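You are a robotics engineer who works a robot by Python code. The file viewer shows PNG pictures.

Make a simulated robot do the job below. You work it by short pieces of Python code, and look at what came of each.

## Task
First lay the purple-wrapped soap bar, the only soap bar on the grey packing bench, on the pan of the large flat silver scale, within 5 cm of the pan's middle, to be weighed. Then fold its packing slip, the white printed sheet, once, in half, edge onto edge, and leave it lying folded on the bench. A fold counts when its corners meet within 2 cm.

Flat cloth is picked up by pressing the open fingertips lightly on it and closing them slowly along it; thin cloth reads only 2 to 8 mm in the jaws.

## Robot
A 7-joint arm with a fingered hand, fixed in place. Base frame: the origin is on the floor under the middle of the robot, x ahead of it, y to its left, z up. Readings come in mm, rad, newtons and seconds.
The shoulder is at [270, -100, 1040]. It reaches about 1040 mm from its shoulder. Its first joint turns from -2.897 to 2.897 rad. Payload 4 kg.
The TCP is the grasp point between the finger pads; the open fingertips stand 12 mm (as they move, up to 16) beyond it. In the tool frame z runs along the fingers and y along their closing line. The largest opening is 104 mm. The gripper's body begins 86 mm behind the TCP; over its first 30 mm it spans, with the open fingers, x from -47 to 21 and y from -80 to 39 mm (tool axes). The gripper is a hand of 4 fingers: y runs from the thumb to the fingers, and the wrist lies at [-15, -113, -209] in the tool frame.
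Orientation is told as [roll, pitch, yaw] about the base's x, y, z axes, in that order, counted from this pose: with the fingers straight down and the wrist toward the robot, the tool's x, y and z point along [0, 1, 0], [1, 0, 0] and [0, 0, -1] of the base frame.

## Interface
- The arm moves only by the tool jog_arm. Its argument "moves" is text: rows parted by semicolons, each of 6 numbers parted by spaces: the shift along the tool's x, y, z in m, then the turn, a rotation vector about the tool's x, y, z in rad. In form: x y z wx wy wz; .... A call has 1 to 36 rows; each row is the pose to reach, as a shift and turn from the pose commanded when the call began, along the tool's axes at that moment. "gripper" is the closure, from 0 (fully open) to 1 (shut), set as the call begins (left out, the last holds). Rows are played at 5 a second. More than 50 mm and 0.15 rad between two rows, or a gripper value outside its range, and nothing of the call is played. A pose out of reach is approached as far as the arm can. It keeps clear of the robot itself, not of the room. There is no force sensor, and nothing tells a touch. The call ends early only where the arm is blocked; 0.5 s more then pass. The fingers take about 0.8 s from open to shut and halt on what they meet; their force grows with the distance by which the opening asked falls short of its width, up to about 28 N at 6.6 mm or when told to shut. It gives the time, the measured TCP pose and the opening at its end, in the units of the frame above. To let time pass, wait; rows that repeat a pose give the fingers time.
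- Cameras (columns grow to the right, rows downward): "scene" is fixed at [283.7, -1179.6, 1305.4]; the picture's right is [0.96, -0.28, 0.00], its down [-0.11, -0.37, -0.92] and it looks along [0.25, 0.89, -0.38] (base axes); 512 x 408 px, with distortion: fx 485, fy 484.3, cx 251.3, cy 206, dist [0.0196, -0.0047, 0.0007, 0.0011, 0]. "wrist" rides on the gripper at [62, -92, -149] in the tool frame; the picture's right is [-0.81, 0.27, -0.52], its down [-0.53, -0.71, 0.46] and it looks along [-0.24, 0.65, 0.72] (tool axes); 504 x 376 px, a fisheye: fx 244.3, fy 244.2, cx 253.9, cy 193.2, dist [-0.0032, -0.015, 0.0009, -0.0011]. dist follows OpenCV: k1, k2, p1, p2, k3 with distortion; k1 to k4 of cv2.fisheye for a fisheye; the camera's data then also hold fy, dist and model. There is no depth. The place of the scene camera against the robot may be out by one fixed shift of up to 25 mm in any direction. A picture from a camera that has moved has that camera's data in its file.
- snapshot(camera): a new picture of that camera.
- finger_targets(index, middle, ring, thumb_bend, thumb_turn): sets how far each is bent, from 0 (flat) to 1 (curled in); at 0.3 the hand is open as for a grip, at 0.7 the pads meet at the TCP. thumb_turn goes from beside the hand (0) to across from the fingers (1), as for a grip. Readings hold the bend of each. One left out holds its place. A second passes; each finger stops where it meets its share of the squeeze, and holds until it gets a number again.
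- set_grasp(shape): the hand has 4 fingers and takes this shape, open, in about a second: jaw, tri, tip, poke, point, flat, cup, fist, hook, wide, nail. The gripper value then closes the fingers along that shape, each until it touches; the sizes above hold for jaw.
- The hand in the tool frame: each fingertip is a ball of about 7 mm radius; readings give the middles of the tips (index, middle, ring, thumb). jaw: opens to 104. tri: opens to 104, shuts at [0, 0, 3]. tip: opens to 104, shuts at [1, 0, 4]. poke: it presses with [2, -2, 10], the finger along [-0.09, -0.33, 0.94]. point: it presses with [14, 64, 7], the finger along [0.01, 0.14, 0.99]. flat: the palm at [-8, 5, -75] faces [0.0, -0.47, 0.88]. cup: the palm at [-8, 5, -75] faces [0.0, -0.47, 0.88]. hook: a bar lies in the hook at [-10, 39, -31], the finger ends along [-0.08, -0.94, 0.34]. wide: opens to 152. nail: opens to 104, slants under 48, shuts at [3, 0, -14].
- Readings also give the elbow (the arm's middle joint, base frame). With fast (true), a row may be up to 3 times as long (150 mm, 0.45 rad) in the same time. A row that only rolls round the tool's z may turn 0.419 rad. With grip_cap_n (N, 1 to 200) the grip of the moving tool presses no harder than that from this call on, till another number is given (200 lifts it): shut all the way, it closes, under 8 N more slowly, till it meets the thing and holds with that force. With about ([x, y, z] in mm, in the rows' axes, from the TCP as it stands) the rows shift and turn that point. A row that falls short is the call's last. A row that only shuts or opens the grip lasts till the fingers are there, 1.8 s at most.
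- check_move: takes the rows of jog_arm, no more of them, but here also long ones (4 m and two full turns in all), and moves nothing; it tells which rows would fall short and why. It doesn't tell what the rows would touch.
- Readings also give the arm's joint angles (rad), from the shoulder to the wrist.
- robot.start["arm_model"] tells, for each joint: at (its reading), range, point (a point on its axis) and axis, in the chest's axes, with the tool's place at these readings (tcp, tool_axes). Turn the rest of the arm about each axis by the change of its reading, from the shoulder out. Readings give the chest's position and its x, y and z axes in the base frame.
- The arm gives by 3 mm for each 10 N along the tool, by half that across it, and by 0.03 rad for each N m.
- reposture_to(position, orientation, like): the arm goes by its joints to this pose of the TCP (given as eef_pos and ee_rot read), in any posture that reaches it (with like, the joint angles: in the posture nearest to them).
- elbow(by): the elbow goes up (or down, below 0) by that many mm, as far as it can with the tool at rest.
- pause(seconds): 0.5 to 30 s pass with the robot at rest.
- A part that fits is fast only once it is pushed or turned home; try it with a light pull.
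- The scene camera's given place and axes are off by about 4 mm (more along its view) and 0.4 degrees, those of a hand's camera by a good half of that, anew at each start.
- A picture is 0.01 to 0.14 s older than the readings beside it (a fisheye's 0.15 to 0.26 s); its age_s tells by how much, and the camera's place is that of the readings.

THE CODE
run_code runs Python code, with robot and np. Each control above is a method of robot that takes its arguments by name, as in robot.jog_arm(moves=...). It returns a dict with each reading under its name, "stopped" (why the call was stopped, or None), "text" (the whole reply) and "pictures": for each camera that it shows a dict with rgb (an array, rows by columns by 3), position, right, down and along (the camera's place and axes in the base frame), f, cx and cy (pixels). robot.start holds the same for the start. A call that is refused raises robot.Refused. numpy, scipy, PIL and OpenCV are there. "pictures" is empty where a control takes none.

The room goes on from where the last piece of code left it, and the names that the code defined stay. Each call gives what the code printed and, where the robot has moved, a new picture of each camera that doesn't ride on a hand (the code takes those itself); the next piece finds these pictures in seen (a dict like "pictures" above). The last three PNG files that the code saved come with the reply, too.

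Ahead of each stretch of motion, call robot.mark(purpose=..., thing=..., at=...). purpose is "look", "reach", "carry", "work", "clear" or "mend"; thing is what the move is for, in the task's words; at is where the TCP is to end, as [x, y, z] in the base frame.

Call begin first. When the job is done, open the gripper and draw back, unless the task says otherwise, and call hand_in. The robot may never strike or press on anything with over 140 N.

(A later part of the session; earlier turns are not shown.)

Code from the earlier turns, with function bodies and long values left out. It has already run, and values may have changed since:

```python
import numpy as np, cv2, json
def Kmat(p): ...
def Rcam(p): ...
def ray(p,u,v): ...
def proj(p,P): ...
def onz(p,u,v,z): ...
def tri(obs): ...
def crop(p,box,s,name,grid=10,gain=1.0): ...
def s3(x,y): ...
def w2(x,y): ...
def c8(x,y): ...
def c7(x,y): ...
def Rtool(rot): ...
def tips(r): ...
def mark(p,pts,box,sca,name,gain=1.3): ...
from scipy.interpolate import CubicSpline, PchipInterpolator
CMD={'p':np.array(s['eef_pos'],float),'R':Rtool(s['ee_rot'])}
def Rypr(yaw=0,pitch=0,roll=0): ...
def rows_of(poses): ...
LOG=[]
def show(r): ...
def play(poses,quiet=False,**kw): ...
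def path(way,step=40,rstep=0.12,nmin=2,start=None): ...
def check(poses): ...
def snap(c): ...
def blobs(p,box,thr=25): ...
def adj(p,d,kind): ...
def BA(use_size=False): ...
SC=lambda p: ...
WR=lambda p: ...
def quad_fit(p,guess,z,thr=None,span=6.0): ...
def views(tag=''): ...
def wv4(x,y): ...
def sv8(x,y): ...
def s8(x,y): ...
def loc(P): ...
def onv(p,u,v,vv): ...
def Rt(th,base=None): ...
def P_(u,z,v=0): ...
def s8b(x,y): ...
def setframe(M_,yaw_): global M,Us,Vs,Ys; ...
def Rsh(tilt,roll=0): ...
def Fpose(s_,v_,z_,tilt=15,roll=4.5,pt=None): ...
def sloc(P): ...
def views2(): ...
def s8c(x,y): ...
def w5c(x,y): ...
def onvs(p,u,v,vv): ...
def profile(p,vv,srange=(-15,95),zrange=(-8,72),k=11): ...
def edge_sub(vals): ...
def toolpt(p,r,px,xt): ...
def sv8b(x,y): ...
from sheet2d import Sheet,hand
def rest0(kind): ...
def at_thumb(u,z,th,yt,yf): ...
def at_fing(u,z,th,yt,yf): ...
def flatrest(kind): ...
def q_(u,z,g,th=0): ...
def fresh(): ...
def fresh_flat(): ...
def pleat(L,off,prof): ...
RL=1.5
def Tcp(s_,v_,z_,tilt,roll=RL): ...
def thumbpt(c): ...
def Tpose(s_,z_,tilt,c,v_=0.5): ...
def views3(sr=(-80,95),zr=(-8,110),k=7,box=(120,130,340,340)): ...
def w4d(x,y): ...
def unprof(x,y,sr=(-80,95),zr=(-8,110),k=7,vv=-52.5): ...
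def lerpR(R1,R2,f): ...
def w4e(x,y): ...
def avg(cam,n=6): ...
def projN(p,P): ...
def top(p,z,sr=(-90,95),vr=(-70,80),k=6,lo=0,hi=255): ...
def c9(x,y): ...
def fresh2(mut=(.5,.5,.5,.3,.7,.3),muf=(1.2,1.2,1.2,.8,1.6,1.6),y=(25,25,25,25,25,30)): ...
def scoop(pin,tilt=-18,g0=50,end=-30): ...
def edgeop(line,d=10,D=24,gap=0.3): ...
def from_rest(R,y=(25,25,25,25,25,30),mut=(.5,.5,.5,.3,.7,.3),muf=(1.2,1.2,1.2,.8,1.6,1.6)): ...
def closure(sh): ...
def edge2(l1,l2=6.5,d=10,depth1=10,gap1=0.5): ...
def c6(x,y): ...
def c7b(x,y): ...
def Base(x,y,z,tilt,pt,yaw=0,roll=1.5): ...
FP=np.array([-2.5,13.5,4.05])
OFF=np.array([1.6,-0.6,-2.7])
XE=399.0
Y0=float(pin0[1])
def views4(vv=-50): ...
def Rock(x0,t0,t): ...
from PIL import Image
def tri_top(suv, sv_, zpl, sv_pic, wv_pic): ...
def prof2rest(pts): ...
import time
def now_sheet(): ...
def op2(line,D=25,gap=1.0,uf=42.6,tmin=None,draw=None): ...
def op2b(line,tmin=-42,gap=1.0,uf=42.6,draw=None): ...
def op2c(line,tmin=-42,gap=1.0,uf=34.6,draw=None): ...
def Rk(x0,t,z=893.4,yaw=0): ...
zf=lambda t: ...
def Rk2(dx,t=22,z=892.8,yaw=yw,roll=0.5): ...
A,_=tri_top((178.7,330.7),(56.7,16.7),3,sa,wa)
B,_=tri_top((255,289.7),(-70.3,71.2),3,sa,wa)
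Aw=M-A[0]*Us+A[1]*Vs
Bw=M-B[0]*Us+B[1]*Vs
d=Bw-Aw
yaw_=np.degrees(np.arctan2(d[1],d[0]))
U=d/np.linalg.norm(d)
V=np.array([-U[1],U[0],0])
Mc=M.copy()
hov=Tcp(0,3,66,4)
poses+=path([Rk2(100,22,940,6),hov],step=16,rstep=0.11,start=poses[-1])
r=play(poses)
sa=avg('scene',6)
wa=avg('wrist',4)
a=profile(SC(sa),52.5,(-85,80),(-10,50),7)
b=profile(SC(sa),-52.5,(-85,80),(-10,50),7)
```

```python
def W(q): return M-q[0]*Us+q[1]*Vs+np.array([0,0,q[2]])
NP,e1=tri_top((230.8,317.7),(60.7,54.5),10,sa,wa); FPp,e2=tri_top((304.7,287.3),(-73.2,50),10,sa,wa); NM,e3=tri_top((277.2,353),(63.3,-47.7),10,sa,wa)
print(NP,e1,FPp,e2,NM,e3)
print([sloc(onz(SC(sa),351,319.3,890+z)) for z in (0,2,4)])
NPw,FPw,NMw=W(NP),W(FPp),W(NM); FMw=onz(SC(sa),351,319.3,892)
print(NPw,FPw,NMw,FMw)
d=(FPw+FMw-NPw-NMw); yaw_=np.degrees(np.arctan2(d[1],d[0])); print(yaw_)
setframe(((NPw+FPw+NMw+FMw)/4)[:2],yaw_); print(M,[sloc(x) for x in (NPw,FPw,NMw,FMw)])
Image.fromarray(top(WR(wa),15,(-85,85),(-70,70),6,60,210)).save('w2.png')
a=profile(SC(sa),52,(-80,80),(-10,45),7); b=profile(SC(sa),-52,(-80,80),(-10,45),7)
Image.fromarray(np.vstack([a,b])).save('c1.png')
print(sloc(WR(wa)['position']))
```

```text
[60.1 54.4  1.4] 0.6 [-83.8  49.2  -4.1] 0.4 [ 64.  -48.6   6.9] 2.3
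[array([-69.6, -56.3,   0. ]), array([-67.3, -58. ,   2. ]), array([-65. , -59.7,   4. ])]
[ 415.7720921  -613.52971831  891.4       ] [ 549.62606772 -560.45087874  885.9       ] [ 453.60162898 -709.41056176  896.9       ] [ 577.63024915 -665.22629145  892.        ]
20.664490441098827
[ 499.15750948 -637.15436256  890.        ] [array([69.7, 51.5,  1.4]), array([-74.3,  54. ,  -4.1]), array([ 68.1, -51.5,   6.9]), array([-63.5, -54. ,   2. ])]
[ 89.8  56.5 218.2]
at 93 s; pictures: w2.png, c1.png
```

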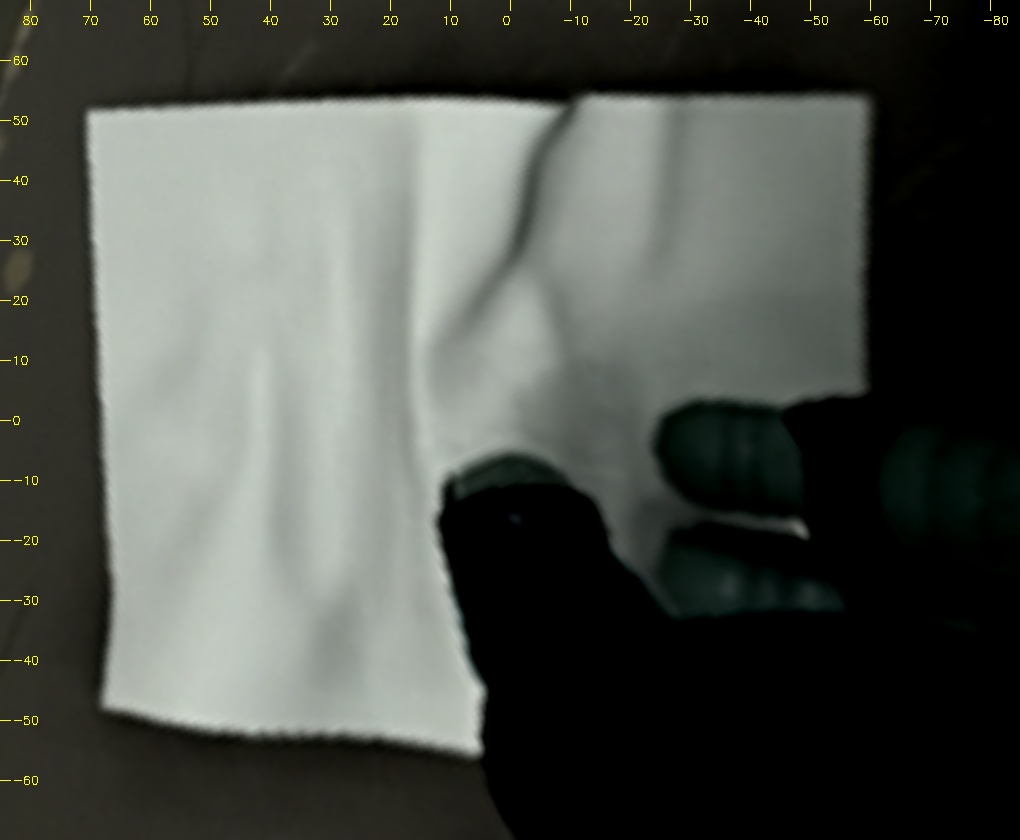

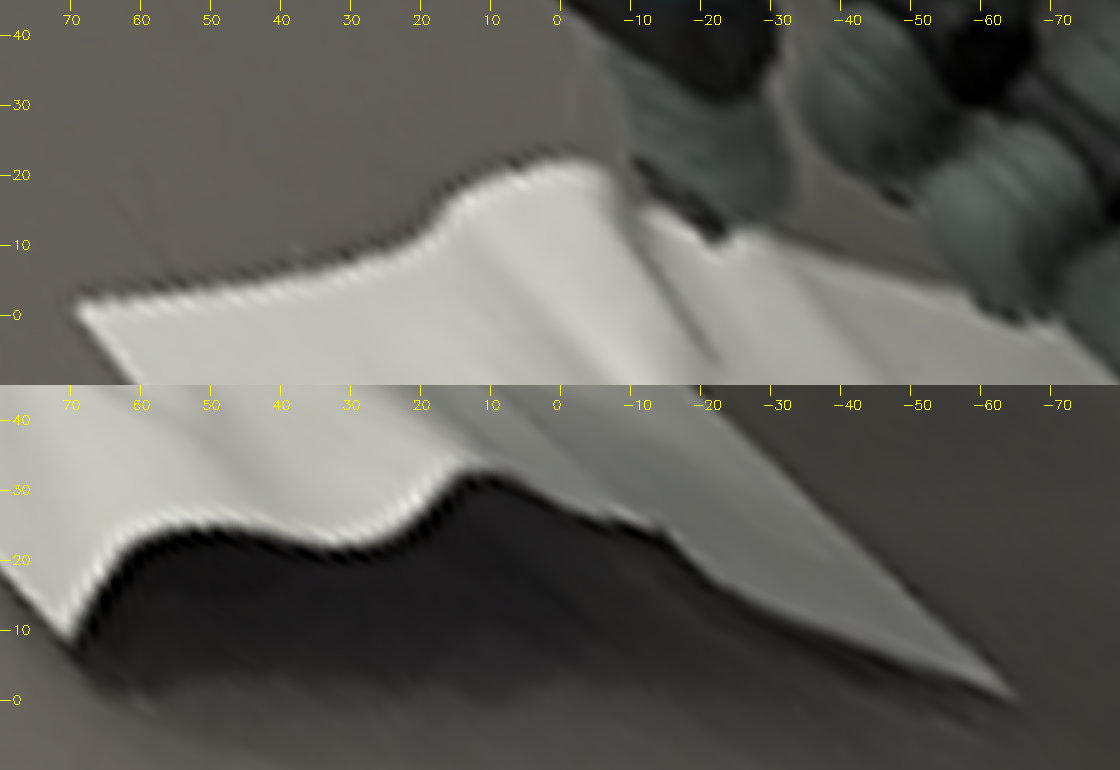

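```python
sa=avg('scene',12); wa=avg('wrist',10)
crop(sa,(265,305,360,360),12,'c2.png',grid=5,gain=1.3)
crop(sa,(225,275,320,325),12,'c3.png',grid=5,gain=1.1)
g=wa['rgb']
crop(wa,(150,140,320,300),6,'w3.png',grid=10,gain=1.3)
```

```text
at 93 s; pictures: c2.png, c3.png, w3.png
```

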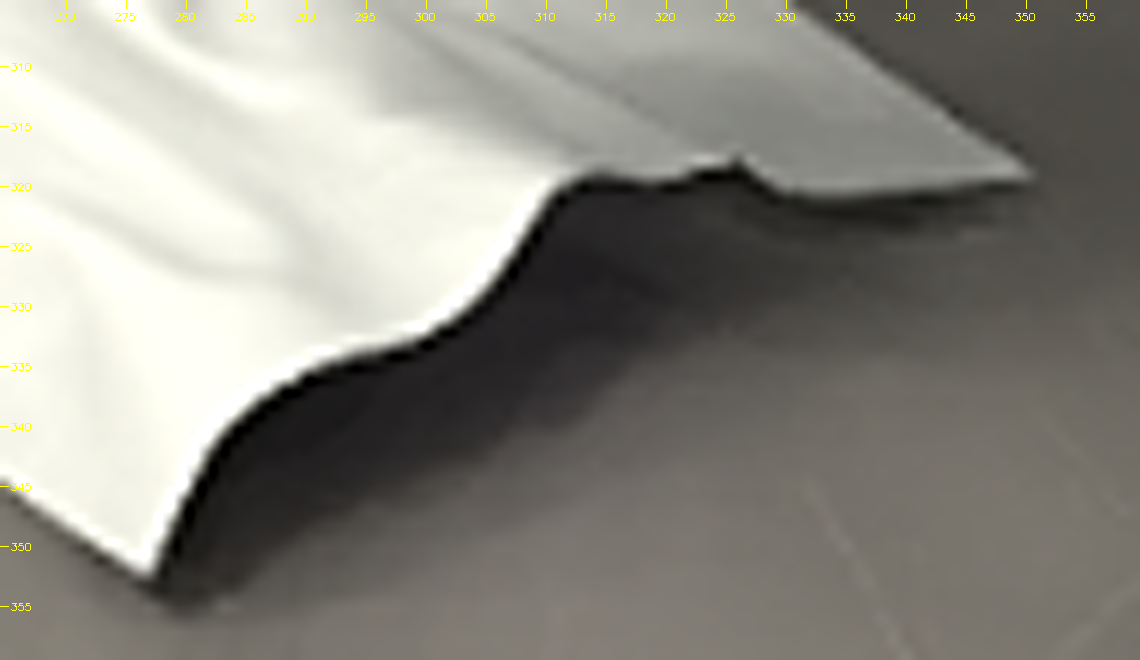

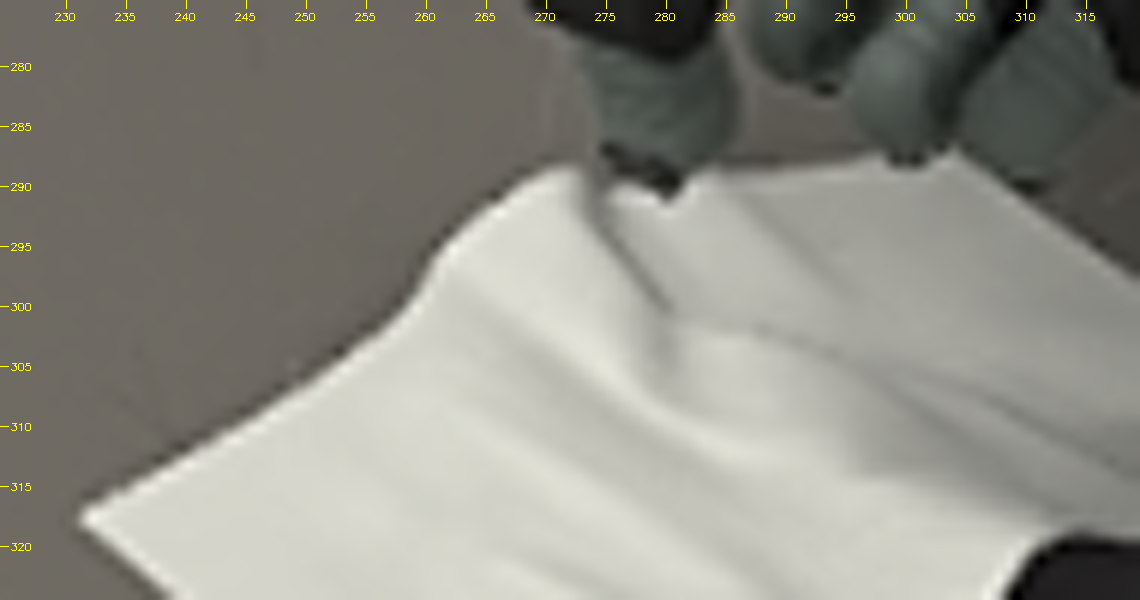

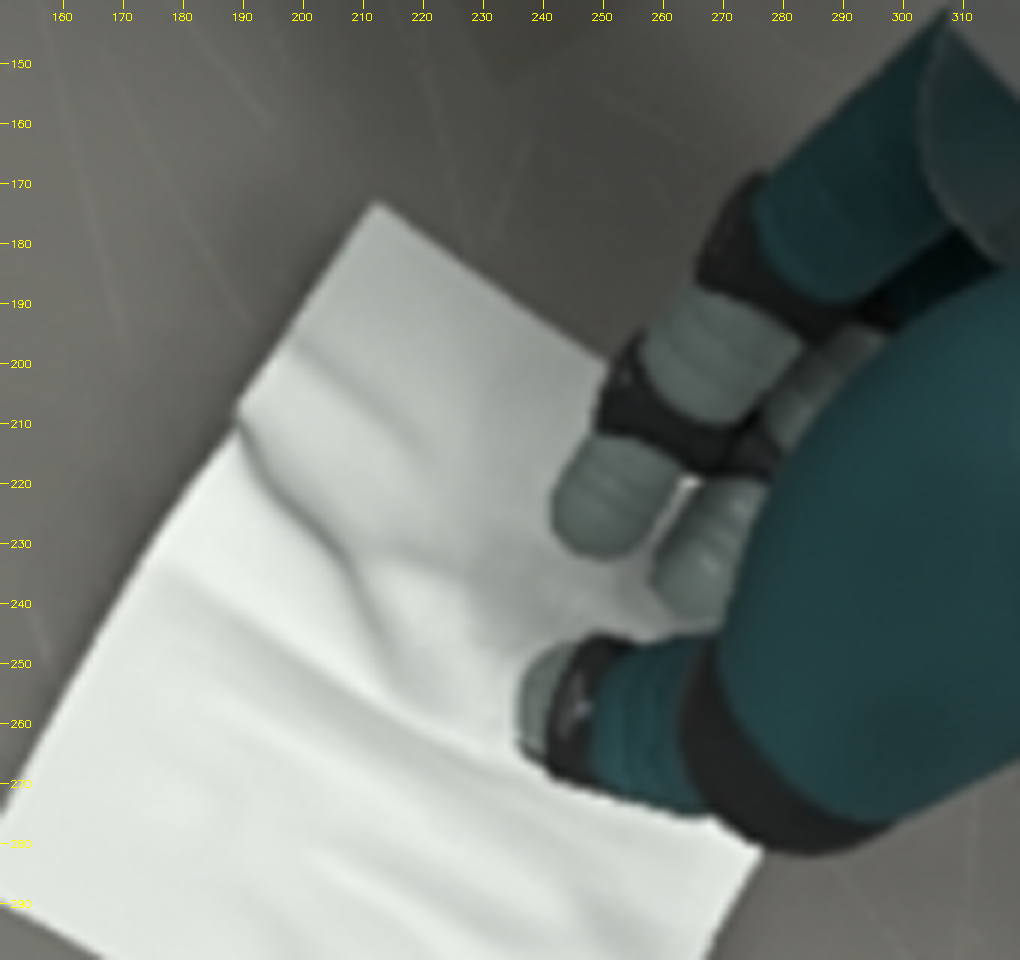

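```python
def edge_pts(ps,pix,vv): return np.array([sloc(onvs(ps,u,v,vv)) if False else None for u,v in pix])
ps=SC(sa); pw=WR(wa)
def on_v(p,u,v,vv):
    o=np.array(p['position']); d=ray(p,u,v); t=(vv-(o-M)@Vs)/(d@Vs); return sloc(o+t*d)
pixm=[(277.2,353),(279.5,346),(282,341.5),(285,338),(290,335.3),(295,334),(299,332.7),(303,330.5),(306,327),(308.5,323),(311,320),(314,318.8),(319,319.6),(323,318.3),(326,317.8),(330,320.5),(335,320.8),(343,320.2),(351,319.3)]
for vv in (-50,-52,-54):
    P=np.array([on_v(ps,u,v,vv) for u,v in pixm]); d=np.r_[0,np.cumsum(np.hypot(np.diff(P[:,0]),np.diff(P[:,2])))]
    print(vv,d[-1].round(1),P[[0,-1]].tolist())
# two-view edge: wrist -y edge
g=wa['rgb'].mean(2)
import scipy.ndimage as ndi
def wz(P):
    uv=projN(pw,np.atleast_2d(P)); return ndi.map_coordinates(g,[uv[:,1],uv[:,0]],order=1)
o=np.array(ps['position'])
for u,v in pixm[:11]:
    d=ray(ps,u,v); vs=np.arange(-40,-65,-0.25); T=(vs-(o-M)@Vs)/(d@Vs); Q=o+T[:,None]*d; b=wz(Q); i=np.argmin(np.diff(b)); print((u,v),sloc(Q[i]),b[0].round(),b[-1].round())
```

```text
-50 158.5 [[68.2, -50.0, 5.4], [-68.3, -50.0, -2.4]]
-52 157.7 [[69.9, -52.0, 7.6], [-65.9, -52.0, -0.2]]
-54 156.8 [[71.6, -54.0, 9.8], [-63.5, -54.0, 2.0]]
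(277.2, 353) [ 66.3 -47.7   3. ] 166.0 88.0
(279.5, 346) [ 63.8 -49.   13.6] 169.0 88.0
(282, 341.5) [ 59.2 -48.3  17.9] 177.0 88.0
(285, 338) [ 54.  -48.   20.8] 180.0 88.0
(290, 335.3) [ 46.1 -48.5  21.6] 171.0 88.0
(295, 334) [ 38.4 -49.5  20.7] 148.0 89.0
(299, 332.7) [ 31.5 -49.5  19.6] 160.0 87.0
(303, 330.5) [ 24.7 -49.7  20.2] 165.0 87.0
(306, 327) [ 19.1 -49.2  22.9] 165.0 87.0
(308.5, 323) [ 13.9 -48.3  26.3] 47.0 86.0
(311, 320) [  9.1 -47.7  28.7] 27.0 85.0
at 93 s; pictures: none, as the robot has not moved
```

```python
pp2=[(69.7,1.4),(55,2.7),(40,5.5),(30,7.7),(22,10.3),(18,13.5),(14,18),(7,20.7),(0,22),(-6,20),(-11,15),(-18,13),(-27,12),(-36,9),(-45,6.5),(-70,1)]
pm2=[(69,7),(65.5,16),(61,21),(55,23.5),(47,24),(39,22.3),(32,21.3),(25,22.3),(19.5,25.5),(14.5,29.5),(10,31.5),(5,30.3),(-3,26.3),(-9,24.3),(-14,23),(-22,16),(-31,11.5),(-47,5.5),(-64,0.5)]
Rp2=prof2rest(pp2); Rm2=prof2rest(pm2); print(Rp2); print(Rm2)
def zprof(pts):
    P=np.array(pts,float)[::-1]; return PchipInterpolator(P[:,0],P[:,1])
zp,zm=zprof(pp2),zprof(pm2)
ss=np.arange(64,-62,-1.)
gs=sa['rgb'].mean(2)
def bright(cam,img,vv,zz):
    P=M-ss[:,None]*Us+vv*Vs+np.c_[0*ss,0*ss,zz]; uv=projN(cam,P); return ndi.map_coordinates(img,[uv[:,1],uv[:,0]],order=1)
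W_,H_=1100,800; im=np.full((H_,W_,3),255,np.uint8)
X=lambda s_: int(40+(66-s_)*8)
for s_ in range(-60,70,10): cv2.line(im,(X(s_),0),(X(s_),H_),(220,220,220),1); cv2.putText(im,str(s_),(X(s_)-8,14),0,0.45,(0,0,0),1)
for j,vv in enumerate((47,30,15,5,-5,-20,-35,-45)):
    f=(vv+52)/104; zz=f*zp(ss)+(1-f)*zm(ss)
    b1=bright(pw,g,vv,zz); b2=bright(ps,gs,vv,zz); y0=70+j*95
    cv2.line(im,(0,y0),(W_,y0),(200,200,200),1); cv2.putText(im,'v=%d'%vv,(2,y0-30),0,0.5,(0,0,0),1)
    cv2.polylines(im,[np.array([[X(s_),y0-(b-160)*0.8] for s_,b in zip(ss,b1)],np.int32)],False,(255,0,0),1)
    cv2.polylines(im,[np.array([[X(s_),y0-(b-160)*0.8] for s_,b in zip(ss,b2)],np.int32)],False,(0,0,255),1)
    if j in (0,7):
        sl=-np.degrees(np.arctan((zp if j==0 else zm).derivative()(ss)))
        cv2.polylines(im,[np.array([[X(s_),y0-b*0.8] for s_,b in zip(ss,sl)],np.int32)],False,(0,160,0),1)
Image.fromarray(im).save('m1.png')
```

```text
len 148.6 u of v10,v11 -0.1 6.7 head 4.0
len 152.0 u of v10,v11 -5.1 1.7 head 71.0
[  2.   3.   2.   0.   3.  13.  20. -26. -11. -31. -23.  30.   7. -12.
   1.   3.   1.   1.   1.]
[-18. -28. -21. -15.   2.  17.  24.   5. -40. -23.   7.   0. -25.  16.
   5.   3.   2.   2.   2.]
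at 93 s; pictures: m1.png
```

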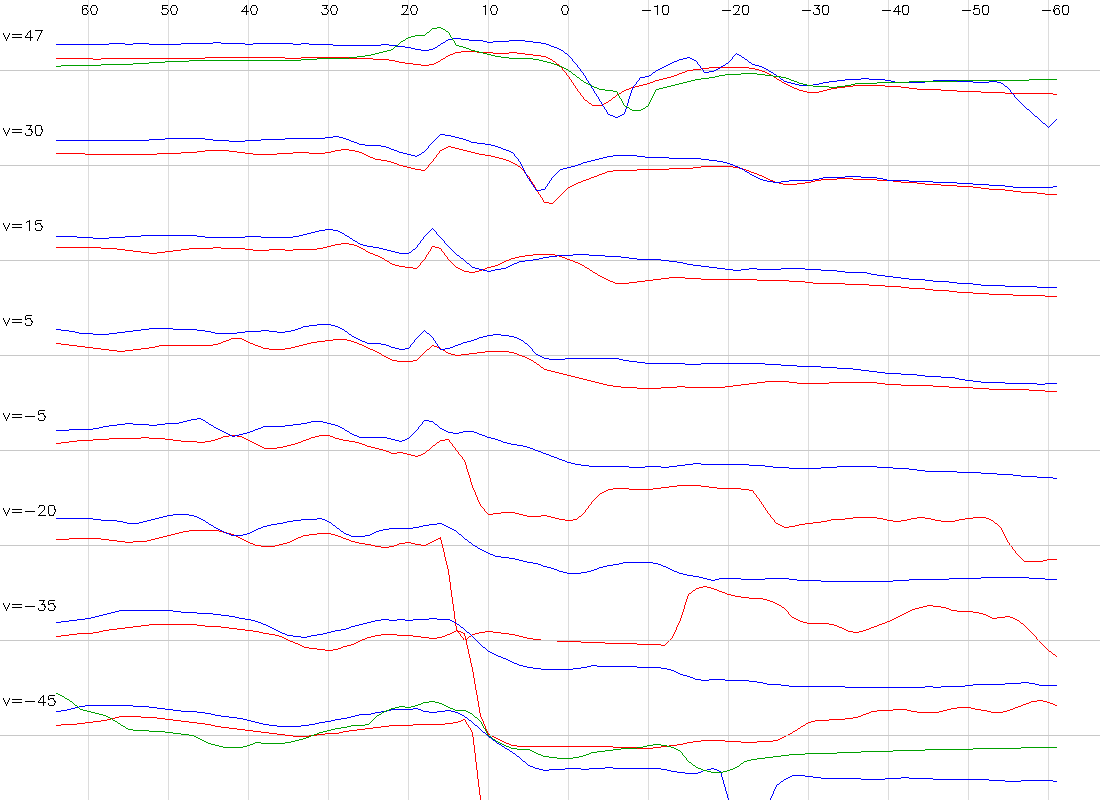

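```python
Rc2=np.array([0,0,0,5,10,20,5,-50,3,-15,-10,0,2,0,0,0,0,0,0.])
Rc3=np.array([-3,-8,-8,0,8,20,15,-25,-30,-12,3,0,-14,6,2,1,0,0,0.])
Rm3=Rm2.copy(); Rm3[7]=5; Rm3[8]=-48; Rm3[9]=-15
def tent():
    sh=from_rest([Rm2,Rp2,Rc2,Rc3,Rm3,Rc2],y=(25,25,25,25,25,30),mut=(.5,.5,.5,.5,.5,.4),muf=(1.2,1.2,1.2,1.2,1.2,0.9))
    c=(sh.x[:,:1].real+sh.x[:,-1:].real)/2; sh.x=sh.x-c
    return sh
import copy
T0=tent(); T0.rep(3,15); print(np.round(T0.x[:,10].real,1))
def pinch(u,L,z0,sched=None,draw=None):
    sh=copy.deepcopy(T0); sh.frames=[]
    sh.q=np.array(q_(u,60,L),float); sh.go(q_(u,z0,L),0.4)
    sched=sched or [(0.8,1),(0.58,.3*L),(0.38,.7*L),(None,1.0*L)]
    for f,dz in sched: sh.go(q_(u,z0+dz,7.4 if f is None else f*L),0.35)
    sh.go(q_(u,80,7.4),0.3)
    print('u',u,'L',L,'z0',z0); sh.rep(3,15)
    if draw: sh.draw(draw,-80,80,1.6,6,zt=125,zb=5)
    return sh
t0=time.time()
A1=pinch(0,30,17,draw='m1.png'); A2=pinch(0,30,22,draw='m2.png'); A3=pinch(-4,30,19,draw='m3.png'); print(time.time()-t0)
```

```text
[-15, 2, 17, 24, 5, -40, -23, 7, 0, -25, 16, 5] sum -85 gap 136.7 h 15.2
[0, 3, 13, 20, -26, -11, -31, -23, 30, 7, -12, 1] sum -16 gap 142.6 h 12.2
[5, 10, 20, 5, -50, 3, -15, -10, 0, 2, 0, 0] sum -30 gap 142.6 h 12.8
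[0, 8, 20, 15, -25, -30, -12, 3, 0, -14, 6, 2] sum -45 gap 143.4 h 11.4
[-15, 2, 17, 24, 5, -48, -15, 7, 0, -25, 16, 5] sum -85 gap 136.6 h 15.8
[5, 10, 20, 5, -50, 3, -15, -10, 0, 2, 0, 0] sum -30 gap 142.6 h 12.9
[-2.9 -0.1 -1.4 -1.2 -3.1 -1.4]
u 0 L 30 z0 17
[-15, 2, 17, 24, 5, -40, -23, 7, 0, -25, 16, 5] sum -85 gap 137.5 h 14.0
[0, 3, 13, 20, -26, -11, -31, -23, 30, 7, -12, 1] sum -16 gap 142.6 h 12.2
[5, 10, 20, 5, -50, 3, -15, -10, 0, 2, 0, 0] sum -30 gap 142.6 h 12.8
[0, 8, 20, 15, -25, -30, -12, 3, 0, -14, 6, 2] sum -45 gap 143.4 h 11.4
[-15, 2, 17, 24, 5, -48, -15, 7, 0, -25, 16, 5] sum -85 gap 137.4 h 14.6
[5, 10, 20, 5, -50, 3, -15, -10, 0, 2, 0, 0] sum -30 gap 142.7 h 12.7
u 0 L 30 z0 22
[-15, 2, 17, 24, 5, -40, -23, 7, 0, -25, 16, 5] sum -85 gap 136.7 h 15.2
[0, 3, 13, 20, -26, -11, -31, -23, 30, 7, -12, 1] sum -16 gap 142.6 h 12.2
[5, 10, 20, 5, -50, 3, -15, -10, 0, 2, 0, 0] sum -30 gap 142.6 h 12.8
[0, 8, 20, 15, -25, -30, -12, 3, 0, -14, 6, 2] sum -45 gap 143.4 h 11.4
[-15, 2, 17, 24, 5, -48, -15, 7, 0, -25, 16, 5] sum -85 gap 136.6 h 15.8
[5, 10, 20, 5, -50, 3, -15, -10, 0, 2, 0, 0] sum -30 gap 142.6 h 12.9
u -4 L 30 z0 19
[-15, 2, 17, 24, 5, -40, -23, 7, 0, -25, 16, 5] sum -85 gap 137.2 h 14.5
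[0, 3, 13, 20, -26, -11, -31, -23, 30, 7, -12, 1] sum -16 gap 142.6 h 12.2
[5, 10, 20, 5, -50, 3, -15, -10, 0, 2, 0, 0] sum -30 gap 142.6 h 12.8
[0, 8, 20, 15, -25, -30, -12, 3, 0, -14, 6, 2] sum -45 gap 143.4 h 11.4
[-15, 2, 17, 24, 5, -48, -15, 7, 0, -25, 16, 5] sum -85 gap 137.2 h 14.8
[5, 10, 20, 5, -50, 3, -15, -10, 0, 2, 0, 0] sum -30 gap 142.6 h 12.9
25.407152891159058
at 93 s; pictures: m1.png, m2.png, m3.png
```

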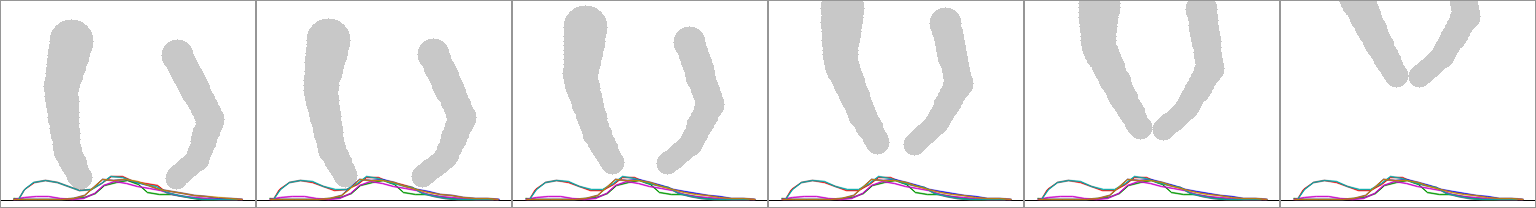

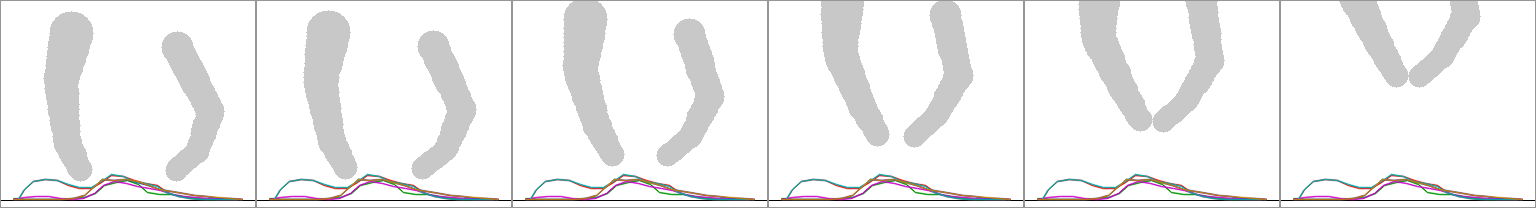

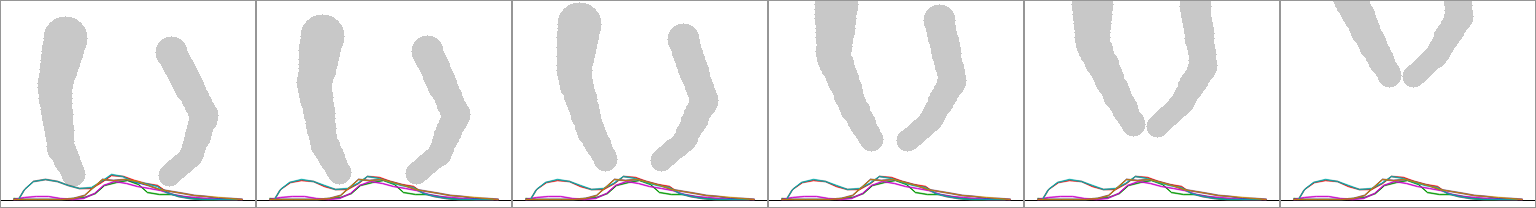

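```python
Rt=np.array([Rm2,Rp2,Rc2,Rc3,Rm3,Rc2]); Rt[2,9]-=8; Rt[5,9]-=8; Rt[2,10]-=6; Rt[5,10]-=6; Rt[3,9]-=8; Rt[3,10]-=6
def ang(sh): d=np.diff(sh.x,axis=1); return np.degrees(np.angle(d[:,1:]/d[:,:-1]))
R0=Rt.copy()
for it in range(2):
    sh=from_rest(list(R0),y=(25,25,25,25,25,30),mut=(.5,.5,.5,.5,.5,.4),muf=(1.2,1.2,1.2,1.2,1.2,0.9))
    R0=R0+(Rt-ang(sh)); print(sh.x.imag.max(1).round(1))
print(R0.round().astype(int))
def tent():
    sh=from_rest(list(R0),y=(25,25,25,25,25,30),mut=(.5,.5,.5,.5,.5,.4),muf=(1.2,1.2,1.2,1.2,1.2,0.9))
    c=(sh.x[:,:1].real+sh.x[:,-1:].real)/2; sh.x=sh.x-c
    return sh
T0=tent(); T0.rep(3,15); print(np.round(T0.x[:,10].real,1))
t0=time.time()
A1=pinch(0,30,12,draw='m1.png'); A2=pinch(0,30,16,draw='m2.png'); A3=pinch(0,36,12,draw='m3.png'); print(time.time()-t0)
```

```text
[15.2 12.2 17.7 19.  15.8 17.2]
[28.7 17.3 37.1 38.7 28.9 35.7]
[[-18 -28 -21 -16   1  16  23   4 -41 -24   5  -2 -27  14   3   2   1   1
    2]
 [  2   2   1  -2   1  11  18 -28 -13 -33 -26  27   4 -14  -1   1   0   0
    0]
 [  0  -1  -1   4   9  19   4 -51   2 -24 -17  -1   1  -1  -1  -1  -1  -1
    0]
 [ -3  -8  -9  -1   7  19  14 -26 -31 -21  -4  -1 -15   5   1   0  -1  -1
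    0]
 [-18 -28 -21 -16   1  16  23   4 -49 -17   5  -2 -27  14   3   2   1   1
    2]
 [  0  -1  -1   3   8  18   3 -52   1 -25 -18  -2   0  -2  -1  -1  -1  -1
    0]]
[-16, 1, 16, 23, 4, -41, -24, 5, -2, -27, 14, 3] sum -106 gap 131.5 h 24.1
[-2, 1, 11, 18, -28, -13, -33, -26, 27, 4, -14, -1] sum -50 gap 139.1 h 20.9
[4, 9, 19, 4, -51, 2, -24, -17, -1, 1, -1, -1] sum -64 gap 134.0 h 27.7
[-1, 7, 19, 14, -26, -31, -21, -4, -1, -15, 5, 1] sum -76 gap 134.2 h 28.1
[-16, 1, 16, 23, 4, -49, -17, 5, -2, -27, 14, 3] sum -106 gap 131.4 h 24.7
[3, 8, 18, 3, -52, 1, -25, -18, -2, 0, -2, -1] sum -69 gap 132.9 h 29.0
[-3.5 -0.4 -1.5 -1.3 -3.7 -1.5]
u 0 L 30 z0 12
[-16, 1, 16, 23, 4, -41, -107, -32, -2, -26, 14, 3] sum -225 gap 17.7 h 94.9
[-2, 1, 11, 18, -28, -13, -149, -26, 27, 4, -14, -1] sum -165 gap 3.5 h 82.4
[4, 9, 19, 4, -51, 2, -125, -17, 17, 1, -1, -1] sum -146 gap 23.9 h 92.5
[-1, 7, 19, 14, -26, -31, -119, -4, -1, -15, 5, 1] sum -174 gap 17.8 h 96.2
[-16, 1, 16, 23, 4, -49, -126, 5, -2, -27, 14, 3] sum -216 gap 7.2 h 93.2
[3, 8, 18, 3, -51, -68, -85, -6, -2, 0, -2, -1] sum -187 gap 18.3 h 91.9
u 0 L 30 z0 16
[-16, 1, 16, 23, 4, -41, -24, 5, -2, -27, 14, 3] sum -106 gap 136.3 h 17.3
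[-2, 1, 11, 18, -28, -13, -33, -26, 27, 4, -14, -1] sum -50 gap 140.4 h 18.3
[4, 9, 19, 4, 4, -81, -110, -2, -1, 1, -1, -1] sum -162 gap 20.6 h 87.8
[-1, 7, 19, 14, 8, -115, -68, 13, -1, -15, 5, 1] sum -156 gap 15.7 h 86.2
[-16, 1, 16, 23, 4, -49, -17, 5, -2, -27, 14, 3] sum -106 gap 135.9 h 18.3
[3, 8, 18, 3, -52, 1, -25, -18, -2, 0, -2, -1] sum -69 gap 138.1 h 21.9
u 0 L 36 z0 12
[-16, 1, 16, 23, 4, -41, -24, 5, -2, -27, 14, 3] sum -106 gap 136.3 h 17.3
[-2, 1, 11, 18, -28, -13, -33, -26, 27, 4, -14, -1] sum -50 gap 140.7 h 17.7
[4, 9, 19, 4, -51, 2, -123, -17, -1, 1, -1, -1] sum -163 gap 19.8 h 96.6
[-1, 7, 19, 14, -26, -31, -118, -4, -1, -15, 5, 1] sum -173 gap 14.9 h 97.1
[-16, 1, 16, 23, 4, -49, -17, 5, -2, -27, 14, 3] sum -106 gap 136.1 h 17.9
[3, 8, 18, 3, -52, -72, -78, -11, -2, 0, -2, -1] sum -189 gap 22.6 h 92.5
35.17277908325195
at 93 s; pictures: m1.png, m2.png, m3.png
```

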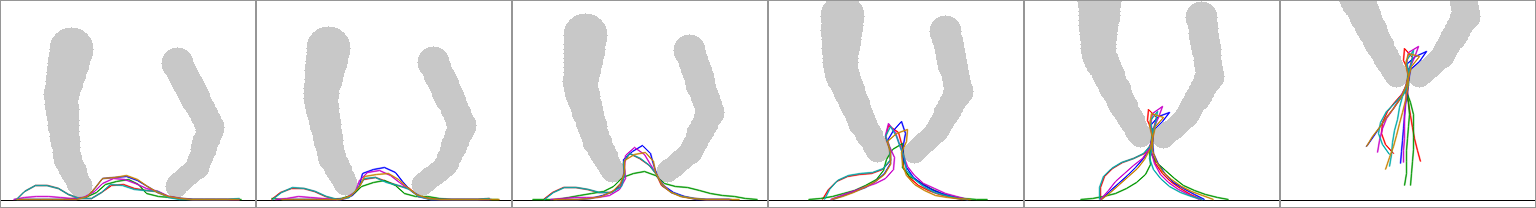

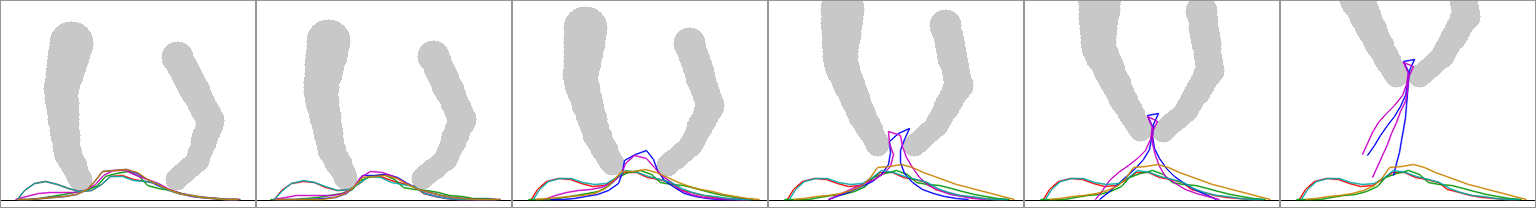

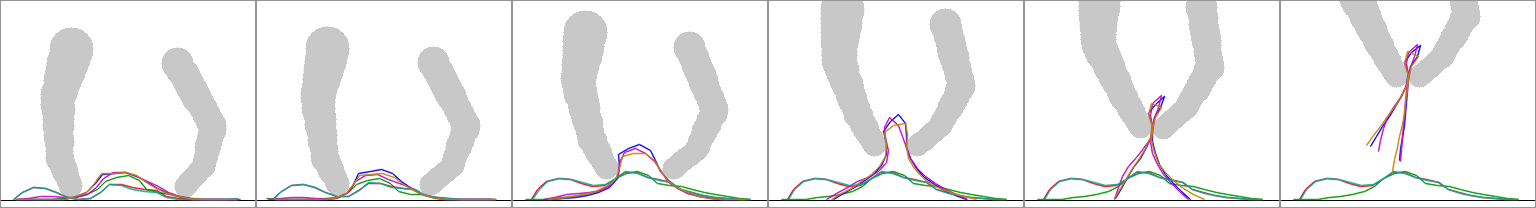

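```python
for i,q in enumerate(LOG):
    print(i,q['t'],q['eef_pos'],[round(np.degrees(a)) for a in q['ee_rot']],q['width'],[f[1] for f in q['fingertips']])
```

```text
0 3.3 [516.0, -706.5, 986.6] [0, 0, 17] 103.7 [57.6, 59.1, 59.4, -58.7]
1 4.8 [514.7, -709.5, 906.4] [0, 0, 17] 90.2 [53.4, 52.7, 53.7, -54.2]
2 6.3 [514.4, -708.6, 907.0] [0, 0, 17] 61.8 [37.7, 38.4, 33.4, -39.0]
3 7.9 [515.4, -707.9, 901.6] [0, 0, 17] 72.6 [43.7, 44.6, 43.8, -43.9]
4 8.8 [515.4, -708.0, 901.7] [0, 0, 17] 63.2 [39.2, 39.2, 37.8, -39.9]
5 12.9 [860.1, -254.6, 954.1] [0, 0, 4] 61.9 [37.3, 37.4, 37.8, -39.9]
6 14.0 [861.5, -254.4, 925.4] [0, 0, 4] 61.8 [37.3, 37.4, 37.8, -39.9]
7 16.3 [857.9, -257.6, 964.9] [0, 0, 4] 87.1 [50.5, 50.9, 52.0, -50.6]
8 19.7 [548.9, -620.6, 932.1] [0, 0, 8] 39.7 [25.3, 27.2, 26.9, -27.5]
9 20.9 [548.2, -620.2, 903.5] [0, 0, 8] 39.7 [25.3, 27.2, 26.9, -27.5]
10 21.7 [547.9, -619.8, 901.1] [0, 0, 8] 39.7 [25.3, 27.2, 26.9, -27.5]
11 22.5 [547.4, -619.7, 900.9] [0, 0, 8] 40.0 [25.3, 27.2, 26.9, -27.5]
12 23.4 [547.6, -620.1, 901.1] [0, 0, 8] 28.3 [19.6, 19.8, 17.5, -21.3]
13 25.3 [547.2, -619.0, 898.7] [0, 0, 8] 11.4 [7.4, 10.5, 7.7, -5.8]
14 26.3 [547.8, -618.9, 899.4] [0, 0, 8] 5.1 [7.4, 8.3, 4.3, -6.7]
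15 28.4 [549.1, -619.0, 964.1] [0, 0, 8] 4.3 [7.4, 5.4, 3.3, -6.7]
16 32.8 [573.5, -615.9, 916.2] [0, 55, 8] 4.2 [6.4, 7.0, 3.3, -5.7]
17 34.0 [573.4, -616.0, 916.4] [0, 55, 8] 13.3 [3.0, 4.8, 3.3, -24.9]
18 35.6 [576.5, -615.1, 962.8] [0, 42, 8] 16.4 [3.0, 4.8, 3.3, -27.9]
19 38.7 [480.5, -616.9, 915.8] [5, 15, -1] 96.2 [58.7, 58.9, 59.3, -58.9]
20 42.5 [480.5, -617.1, 916.0] [5, 14, -1] 97.0 [44.6, 58.9, 44.9, -68.3]
21 44.5 [495.4, -636.3, 952.2] [5, 15, -1] 86.7 [35.9, 59.7, 27.8, -64.4]
22 46.2 [505.2, -635.7, 992.5] [3, 10, -10] 89.1 [36.8, 59.7, 27.8, -67.9]
23 48.7 [469.2, -628.0, 900.8] [1, -7, -11] 4.3 [9.0, 9.3, 10.1, -5.1]
24 49.6 [486.0, -628.2, 901.8] [1, -4, -7] 43.5 [22.7, 22.9, 21.9, -34.6]
25 51.9 [492.6, -628.0, 900.1] [1, 0, -7] 53.6 [33.4, 32.4, 31.4, -35.7]
26 53.9 [499.0, -629.8, 899.5] [1, -1, -6] 71.2 [39.5, 42.8, 41.2, -45.0]
27 56.0 [515.4, -629.2, 936.9] [1, 0, -6] 65.8 [39.5, 41.1, 41.2, -40.8]
28 58.8 [415.5, -655.2, 909.4] [0, 11, -7] 96.8 [56.9, 57.4, 59.3, -59.5]
29 61.2 [559.3, -634.4, 941.8] [1, 0, -6] 103.2 [56.9, 59.0, 59.3, -59.5]
30 62.5 [559.2, -634.3, 941.9] [1, 0, -6] 48.7 [22.4, 26.4, 19.8, -40.8]
31 63.9 [527.8, -628.9, 922.2] [2, 14, -5] 39.5 [12.4, 14.6, 13.9, -40.8]
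32 66.3 [430.3, -628.9, 902.4] [2, 14, 0] 39.3 [13.3, 13.8, 13.9, -40.8]
33 68.4 [423.3, -628.8, 894.0] [2, -22, -1] 39.6 [12.8, 15.0, 13.9, -40.8]
34 71.4 [431.6, -629.7, 904.5] [2, 25, 1] 38.8 [12.1, 12.9, 13.9, -40.8]
35 72.9 [431.5, -629.6, 904.6] [2, 25, 1] 45.5 [12.1, 12.9, 13.9, -41.6]
36 75.6 [423.5, -629.8, 892.3] [2, -32, -1] 50.5 [14.4, 13.1, 13.9, -41.2]
37 78.2 [431.6, -630.4, 903.4] [2, 25, 1] 49.7 [12.8, 13.2, 13.9, -41.2]
38 79.4 [431.5, -630.3, 903.3] [2, 25, 1] 11.5 [12.8, 13.2, 13.9, -14.5]
39 80.9 [419.0, -629.1, 903.7] [1, 25, 0] 10.4 [11.7, 11.9, 13.9, -12.9]
40 84.2 [396.1, -628.3, 891.1] [3, -37, -3] 12.3 [14.4, 13.4, 13.9, -12.9]
41 87.0 [405.8, -629.3, 903.5] [2, 22, -1] 10.7 [12.8, 11.1, 13.9, -12.9]
42 89.1 [438.4, -629.3, 902.1] [0, 22, -1] 10.7 [10.1, 11.1, 13.9, -12.9]
43 93.2 [492.0, -635.9, 955.2] [1, 4, 24] 12.1 [13.3, 14.3, 13.9, -12.9]
at 93 s; pictures: none, as the robot has not moved
```

```python
def lie(sh):
    s2=copy.deepcopy(sh); s2.frames=[]
    far=s2.x[:,-1:]-s2.x[:,10:11]
    x=(s2.x-s2.x[:,10:11])*(-far.conj()/abs(far))   # far half points to -u
    x=x+1j*(0.5-x.imag.min(1,keepdims=True)); s2.x=x; s2.v*=0; s2.fh*=0; s2.ft*=0
    s2.q=np.array(q_(0,200,30),float); s2.go(s2.q,0.8)
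    d=s2.x[:,0]-s2.x[:,-1]
    print('  lying: gap',np.abs(d).round(1),'du',d.real.round(1),'h',s2.x.imag.max(1).round(1))
    return s2
def pinch2(u,steps,draw=None,rep=True):
    sh=copy.deepcopy(T0); sh.frames=[]
    L,z0=steps[0]
    sh.q=np.array(q_(u,50,L),float); sh.go(q_(u,z0,L),0.35); z=z0
    for g_,z1 in steps[1:]:
        sh.go(q_(u,z,g_),0.15,snaps=1); sh.go(q_(u,z1,g_),0.2,snaps=0); z=z1
    sh.go(q_(u,80,7.4),0.3)
    print('u',u,steps)
    if rep: sh.rep(3,15)
    s2=lie(sh)
    sh.frames+=s2.frames
    if draw: sh.draw(draw,-80,80,1.15,8,zt=125,zb=5)
    return sh,s2
t0=time.time()
B1=pinch2(0,[(30,12),(25,13),(20.5,19),(16,28),(11.5,40),(7.4,48)],draw='m1.png')
B2=pinch2(3,[(30,12),(25,13),(20.5,19),(16,28),(11.5,40),(7.4,48)],draw='m2.png')
B3=pinch2(3,[(34,11),(28,12),(22.5,19),(17,31),(12,44),(7.4,52)],draw='m3.png'); print(time.time()-t0)
```

```text
u 0 [(30, 12), (25, 13), (20.5, 19), (16, 28), (11.5, 40), (7.4, 48)]
[-16, 1, 16, 23, 5, -41, -106, -36, -2, -27, 14, 3] sum -227 gap 15.5 h 94.2
[-2, 1, 11, 18, -25, -52, -140, 20, 27, 4, -14, -1] sum -146 gap 36.3 h 85.3
[4, 9, 19, 4, -51, 2, -125, -17, 17, 1, 1, -1] sum -145 gap 25.2 h 92.6
[-1, 7, 19, 16, -26, -31, -129, -4, -1, -15, 5, 1] sum -182 gap 15.8 h 95.7
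[-16, 1, 16, 23, 4, -49, -136, 13, -2, -27, 14, 3] sum -218 gap 7.8 h 85.9
[3, 8, 18, 3, -42, -62, -86, -18, -2, 0, -2, -1] sum -184 gap 21.9 h 91.6
  lying: gap [ 4.9 10.4 20.1  2.1  8.1  7.3] du [4.7 3.4 5.4 2.  8.  7.2] h [14.4 10.1 19.9  9.7 14.1 11.2]
u 3 [(30, 12), (25, 13), (20.5, 19), (16, 28), (11.5, 40), (7.4, 48)]
[-16, 1, 16, 23, 8, -41, -99, -43, -2, -24, 14, 3] sum -221 gap 17.1 h 94.4
[-2, 1, 11, 18, -25, -53, -140, 20, 27, 4, -14, -1] sum -146 gap 36.5 h 85.2
[4, 9, 19, 4, -51, -10, -130, -17, 19, 4, -1, -1] sum -158 gap 27.1 h 91.3
[-1, 7, 19, 14, -26, -31, -110, -4, -1, -15, 5, 1] sum -165 gap 14.8 h 99.2
[-16, 1, 16, 23, 4, -49, -127, 5, -2, -27, 14, 3] sum -216 gap 7.4 h 93.4
[3, 8, 18, 3, -52, -6, -122, -18, 13, 0, -2, -1] sum -159 gap 23.5 h 91.5
  lying: gap [ 4.5 10.6  4.7 15.5  8.1  9.4] du [4.3 3.4 3.8 2.3 8.  3.9] h [14.5 10.3  9.2 16.6 14.6 10.8]
u 3 [(34, 11), (28, 12), (22.5, 19), (17, 31), (12, 44), (7.4, 52)]
[-16, 1, 16, 23, 4, -41, -24, -114, -2, -7, 14, 3] sum -206 gap 19.6 h 95.7
[-2, 1, 12, 18, -28, -13, -120, -26, 27, 4, -14, -1] sum -135 gap 8.4 h 97.1
[4, 9, 28, 4, -51, 2, -103, -17, -1, 1, -1, -1] sum -133 gap 9.9 h 103.9
[-1, 7, 19, 14, -26, -31, -75, -45, -1, -15, 5, 1] sum -171 gap 15.2 h 101.3
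[-16, 1, 16, 23, 4, -49, -118, 5, -2, -27, 14, 3] sum -207 gap 8.0 h 98.0
[3, 8, 18, 3, -52, 1, -93, -18, -2, 0, -2, -1] sum -137 gap 8.0 h 102.2
  lying: gap [ 2.9 31.2 40.7  9.5 11.6 43.1] du [-2.8  6.  12.5 -2.   8.1 13.7] h [14.3 30.8 39.5 15.5 20.1 42.1]
56.177300214767456
at 93 s; pictures: m1.png, m2.png, m3.png
```

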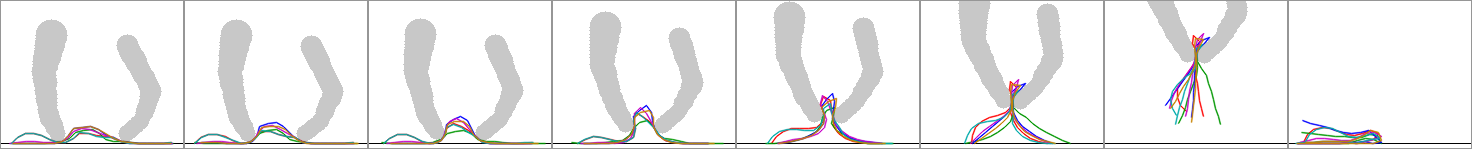

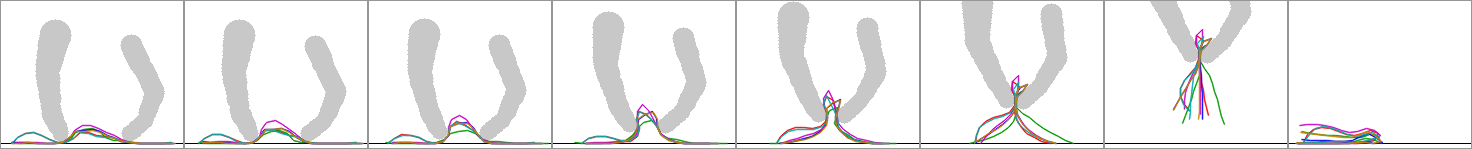

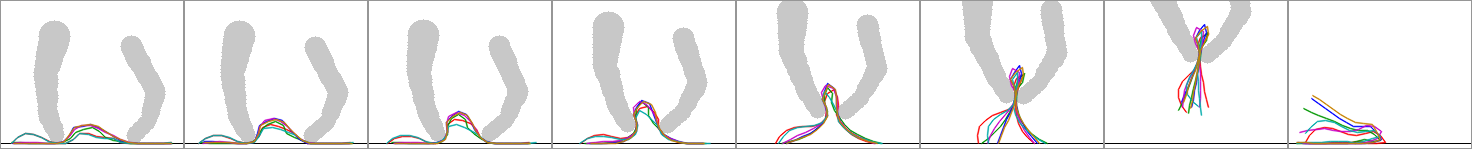

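```python
S0=-3.0; V0=0.0
pe=Tcp(S0,V0,31,0)
robot.mark(purpose="reach",thing="packing slip",at=[float(v) for v in Tcp(S0,V0,12.3,0)[0]-OFF])
poses=path([Tcp(S0,V0,52,0),pe],step=9,rstep=0.04)
print(len(poses))
r=play(poses,gripper=0.558,grip_cap_n=8)
print(r['fingertips']); print([sloc(t) for t in tips(r)])
sa=avg('scene',6); wa=avg('wrist',4)
crop(sa,(215,250,370,380),7,'c2.png',grid=10,gain=1.1)
Image.fromarray(top(WR(wa),15,(-85,85),(-70,70),6,40,220)).save('w2.png')
```

```text
Traceback (most recent call last):
  File "code28", line 10, in Fpose
    R=Rsh(tilt,roll); return (M-s_*Us+v_*Vs+[0,0,z_]-R@(FT if pt is None else pt)+OFF,R)
  File "code28", line 6, in Rsh
    def Rsh(tilt,roll=0): return Rot.from_rotvec(Us*np.radians(roll)).as_matrix()@Rot.from_rotvec(Vs*np.radians(tilt)).as_matrix()@Rypr(Ys)
                                                                                                                                   ~~~~^^^^
  File "code4", line 5, in Rypr
    def Rypr(yaw=0,pitch=0,roll=0): return Rtool(np.radians([roll,pitch,yaw]))
                                           ~~~~~^^^^^^^^^^^^^^^^^^^^^^^^^^^^^^
  File "code3", line 11, in Rtool
    def Rtool(rot): return Rot.from_euler('xyz',rot).as_matrix()@R0
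                           ~~~~~~~~~~~~~~~~~~~~~~~~~~~~~~~~~~~~~^~~
ValueError: matmul: Input operand 1 has a mismatch in its core dimension 0, with gufunc signature (n?,k),(k,m?)->(n?,m?) (size 6 is different from 3)
at 93 s; pictures: none, as the robot has not moved
```

```python
RestFit=R0.copy()
R0=np.array([[0,1,0],[1,0,0],[0,0,-1.]]).T
def tent():
    sh=from_rest(list(RestFit),y=(25,25,25,25,25,30),mut=(.5,.5,.5,.5,.5,.4),muf=(1.2,1.2,1.2,1.2,1.2,0.9))
    c=(sh.x[:,:1].real+sh.x[:,-1:].real)/2; sh.x=sh.x-c
    return sh
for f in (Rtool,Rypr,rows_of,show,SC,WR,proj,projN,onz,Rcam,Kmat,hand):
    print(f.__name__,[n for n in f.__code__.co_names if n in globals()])
print(Rtool(LOG[-1]['ee_rot']).round(3)); print(CMD['R'].round(3)); print(OFF,FP,RL)
print(Tcp(-3,0,31,0))
```

```text
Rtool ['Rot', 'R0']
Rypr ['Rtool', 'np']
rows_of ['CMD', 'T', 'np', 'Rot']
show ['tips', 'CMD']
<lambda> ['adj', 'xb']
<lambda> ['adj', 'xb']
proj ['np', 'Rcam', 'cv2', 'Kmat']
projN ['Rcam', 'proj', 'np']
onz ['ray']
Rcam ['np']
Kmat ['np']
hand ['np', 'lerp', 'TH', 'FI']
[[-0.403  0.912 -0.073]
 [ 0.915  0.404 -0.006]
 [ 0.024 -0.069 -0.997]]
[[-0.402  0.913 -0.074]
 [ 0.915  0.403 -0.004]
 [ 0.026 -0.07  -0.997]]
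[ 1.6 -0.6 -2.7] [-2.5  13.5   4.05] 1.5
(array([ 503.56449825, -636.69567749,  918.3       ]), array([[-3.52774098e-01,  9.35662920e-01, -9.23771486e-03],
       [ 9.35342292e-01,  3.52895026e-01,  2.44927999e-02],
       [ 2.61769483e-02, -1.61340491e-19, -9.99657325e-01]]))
at 93 s; pictures: none, as the robot has not moved
```

```python
S0=-3.0; V0=0.0
pe=Tcp(S0,V0,31,0)
robot.mark(purpose="reach",thing="packing slip",at=[float(v) for v in Tcp(S0,V0,12.3,0)[0]-OFF])
poses=path([Tcp(S0,V0,52,0),pe],step=9,rstep=0.04)
print(len(poses)); print(rows_of(poses))
r=play(poses,gripper=0.558,grip_cap_n=8)
print(r['fingertips']); print([sloc(t) for t in tips(r)])
sa=avg('scene',6); wa=avg('wrist',4)
crop(sa,(215,250,370,380),7,'c2.png',grid=10,gain=1.1)
Image.fromarray(top(WR(wa),15,(-85,85),(-70,70),6,40,220)).save('w2.png')
```

```text
6
-0.00110 0.00276 0.00191 -0.01295 0.00034 0.00963; -0.00320 0.00800 0.00683 -0.04117 0.00107 0.03062; -0.00429 0.01073 0.01365 -0.07118 0.00185 0.05294; -0.00450 0.01131 0.02186 -0.07118 0.00185 0.05294; -0.00472 0.01188 0.03010 -0.07118 0.00185 0.05294; -0.00482 0.01216 0.03412 -0.07118 0.00185 0.05294
{'t': 94.7, 'eef_pos': [503.3, -634.4, 921.6], 'ee_rot': [0.024, 0.005, 0.359], 'width': 45.1, 'bend': [0.52, 0.52, 0.53, 0.53, 1.0], 'stopped': None}
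 tips [[529.0, -618.4, 917.0], [534.6, -634.0, 916.9], [541.1, -650.2, 921.3], [474.3, -645.1, 918.8]] 
 q [1.471, 0.675, 0.18, 1.613, 0.611, 1.054, -2.039] cmd [ 503.6 -636.7  918.3]
[[5.8, 29.7, 4.6], [-10.7, 29.5, 4.3], [-28.1, 29.8, -0.5], [0.1, -30.9, 3.0]]
[array([-34.5,   7. ,  27. ]), array([-34.3,  -9.5,  26.9]), array([-34.6, -27. ,  31.3]), array([26.1,  1.3, 28.8])]
at 95 s; pictures: scene, c2.png, w2.png
```

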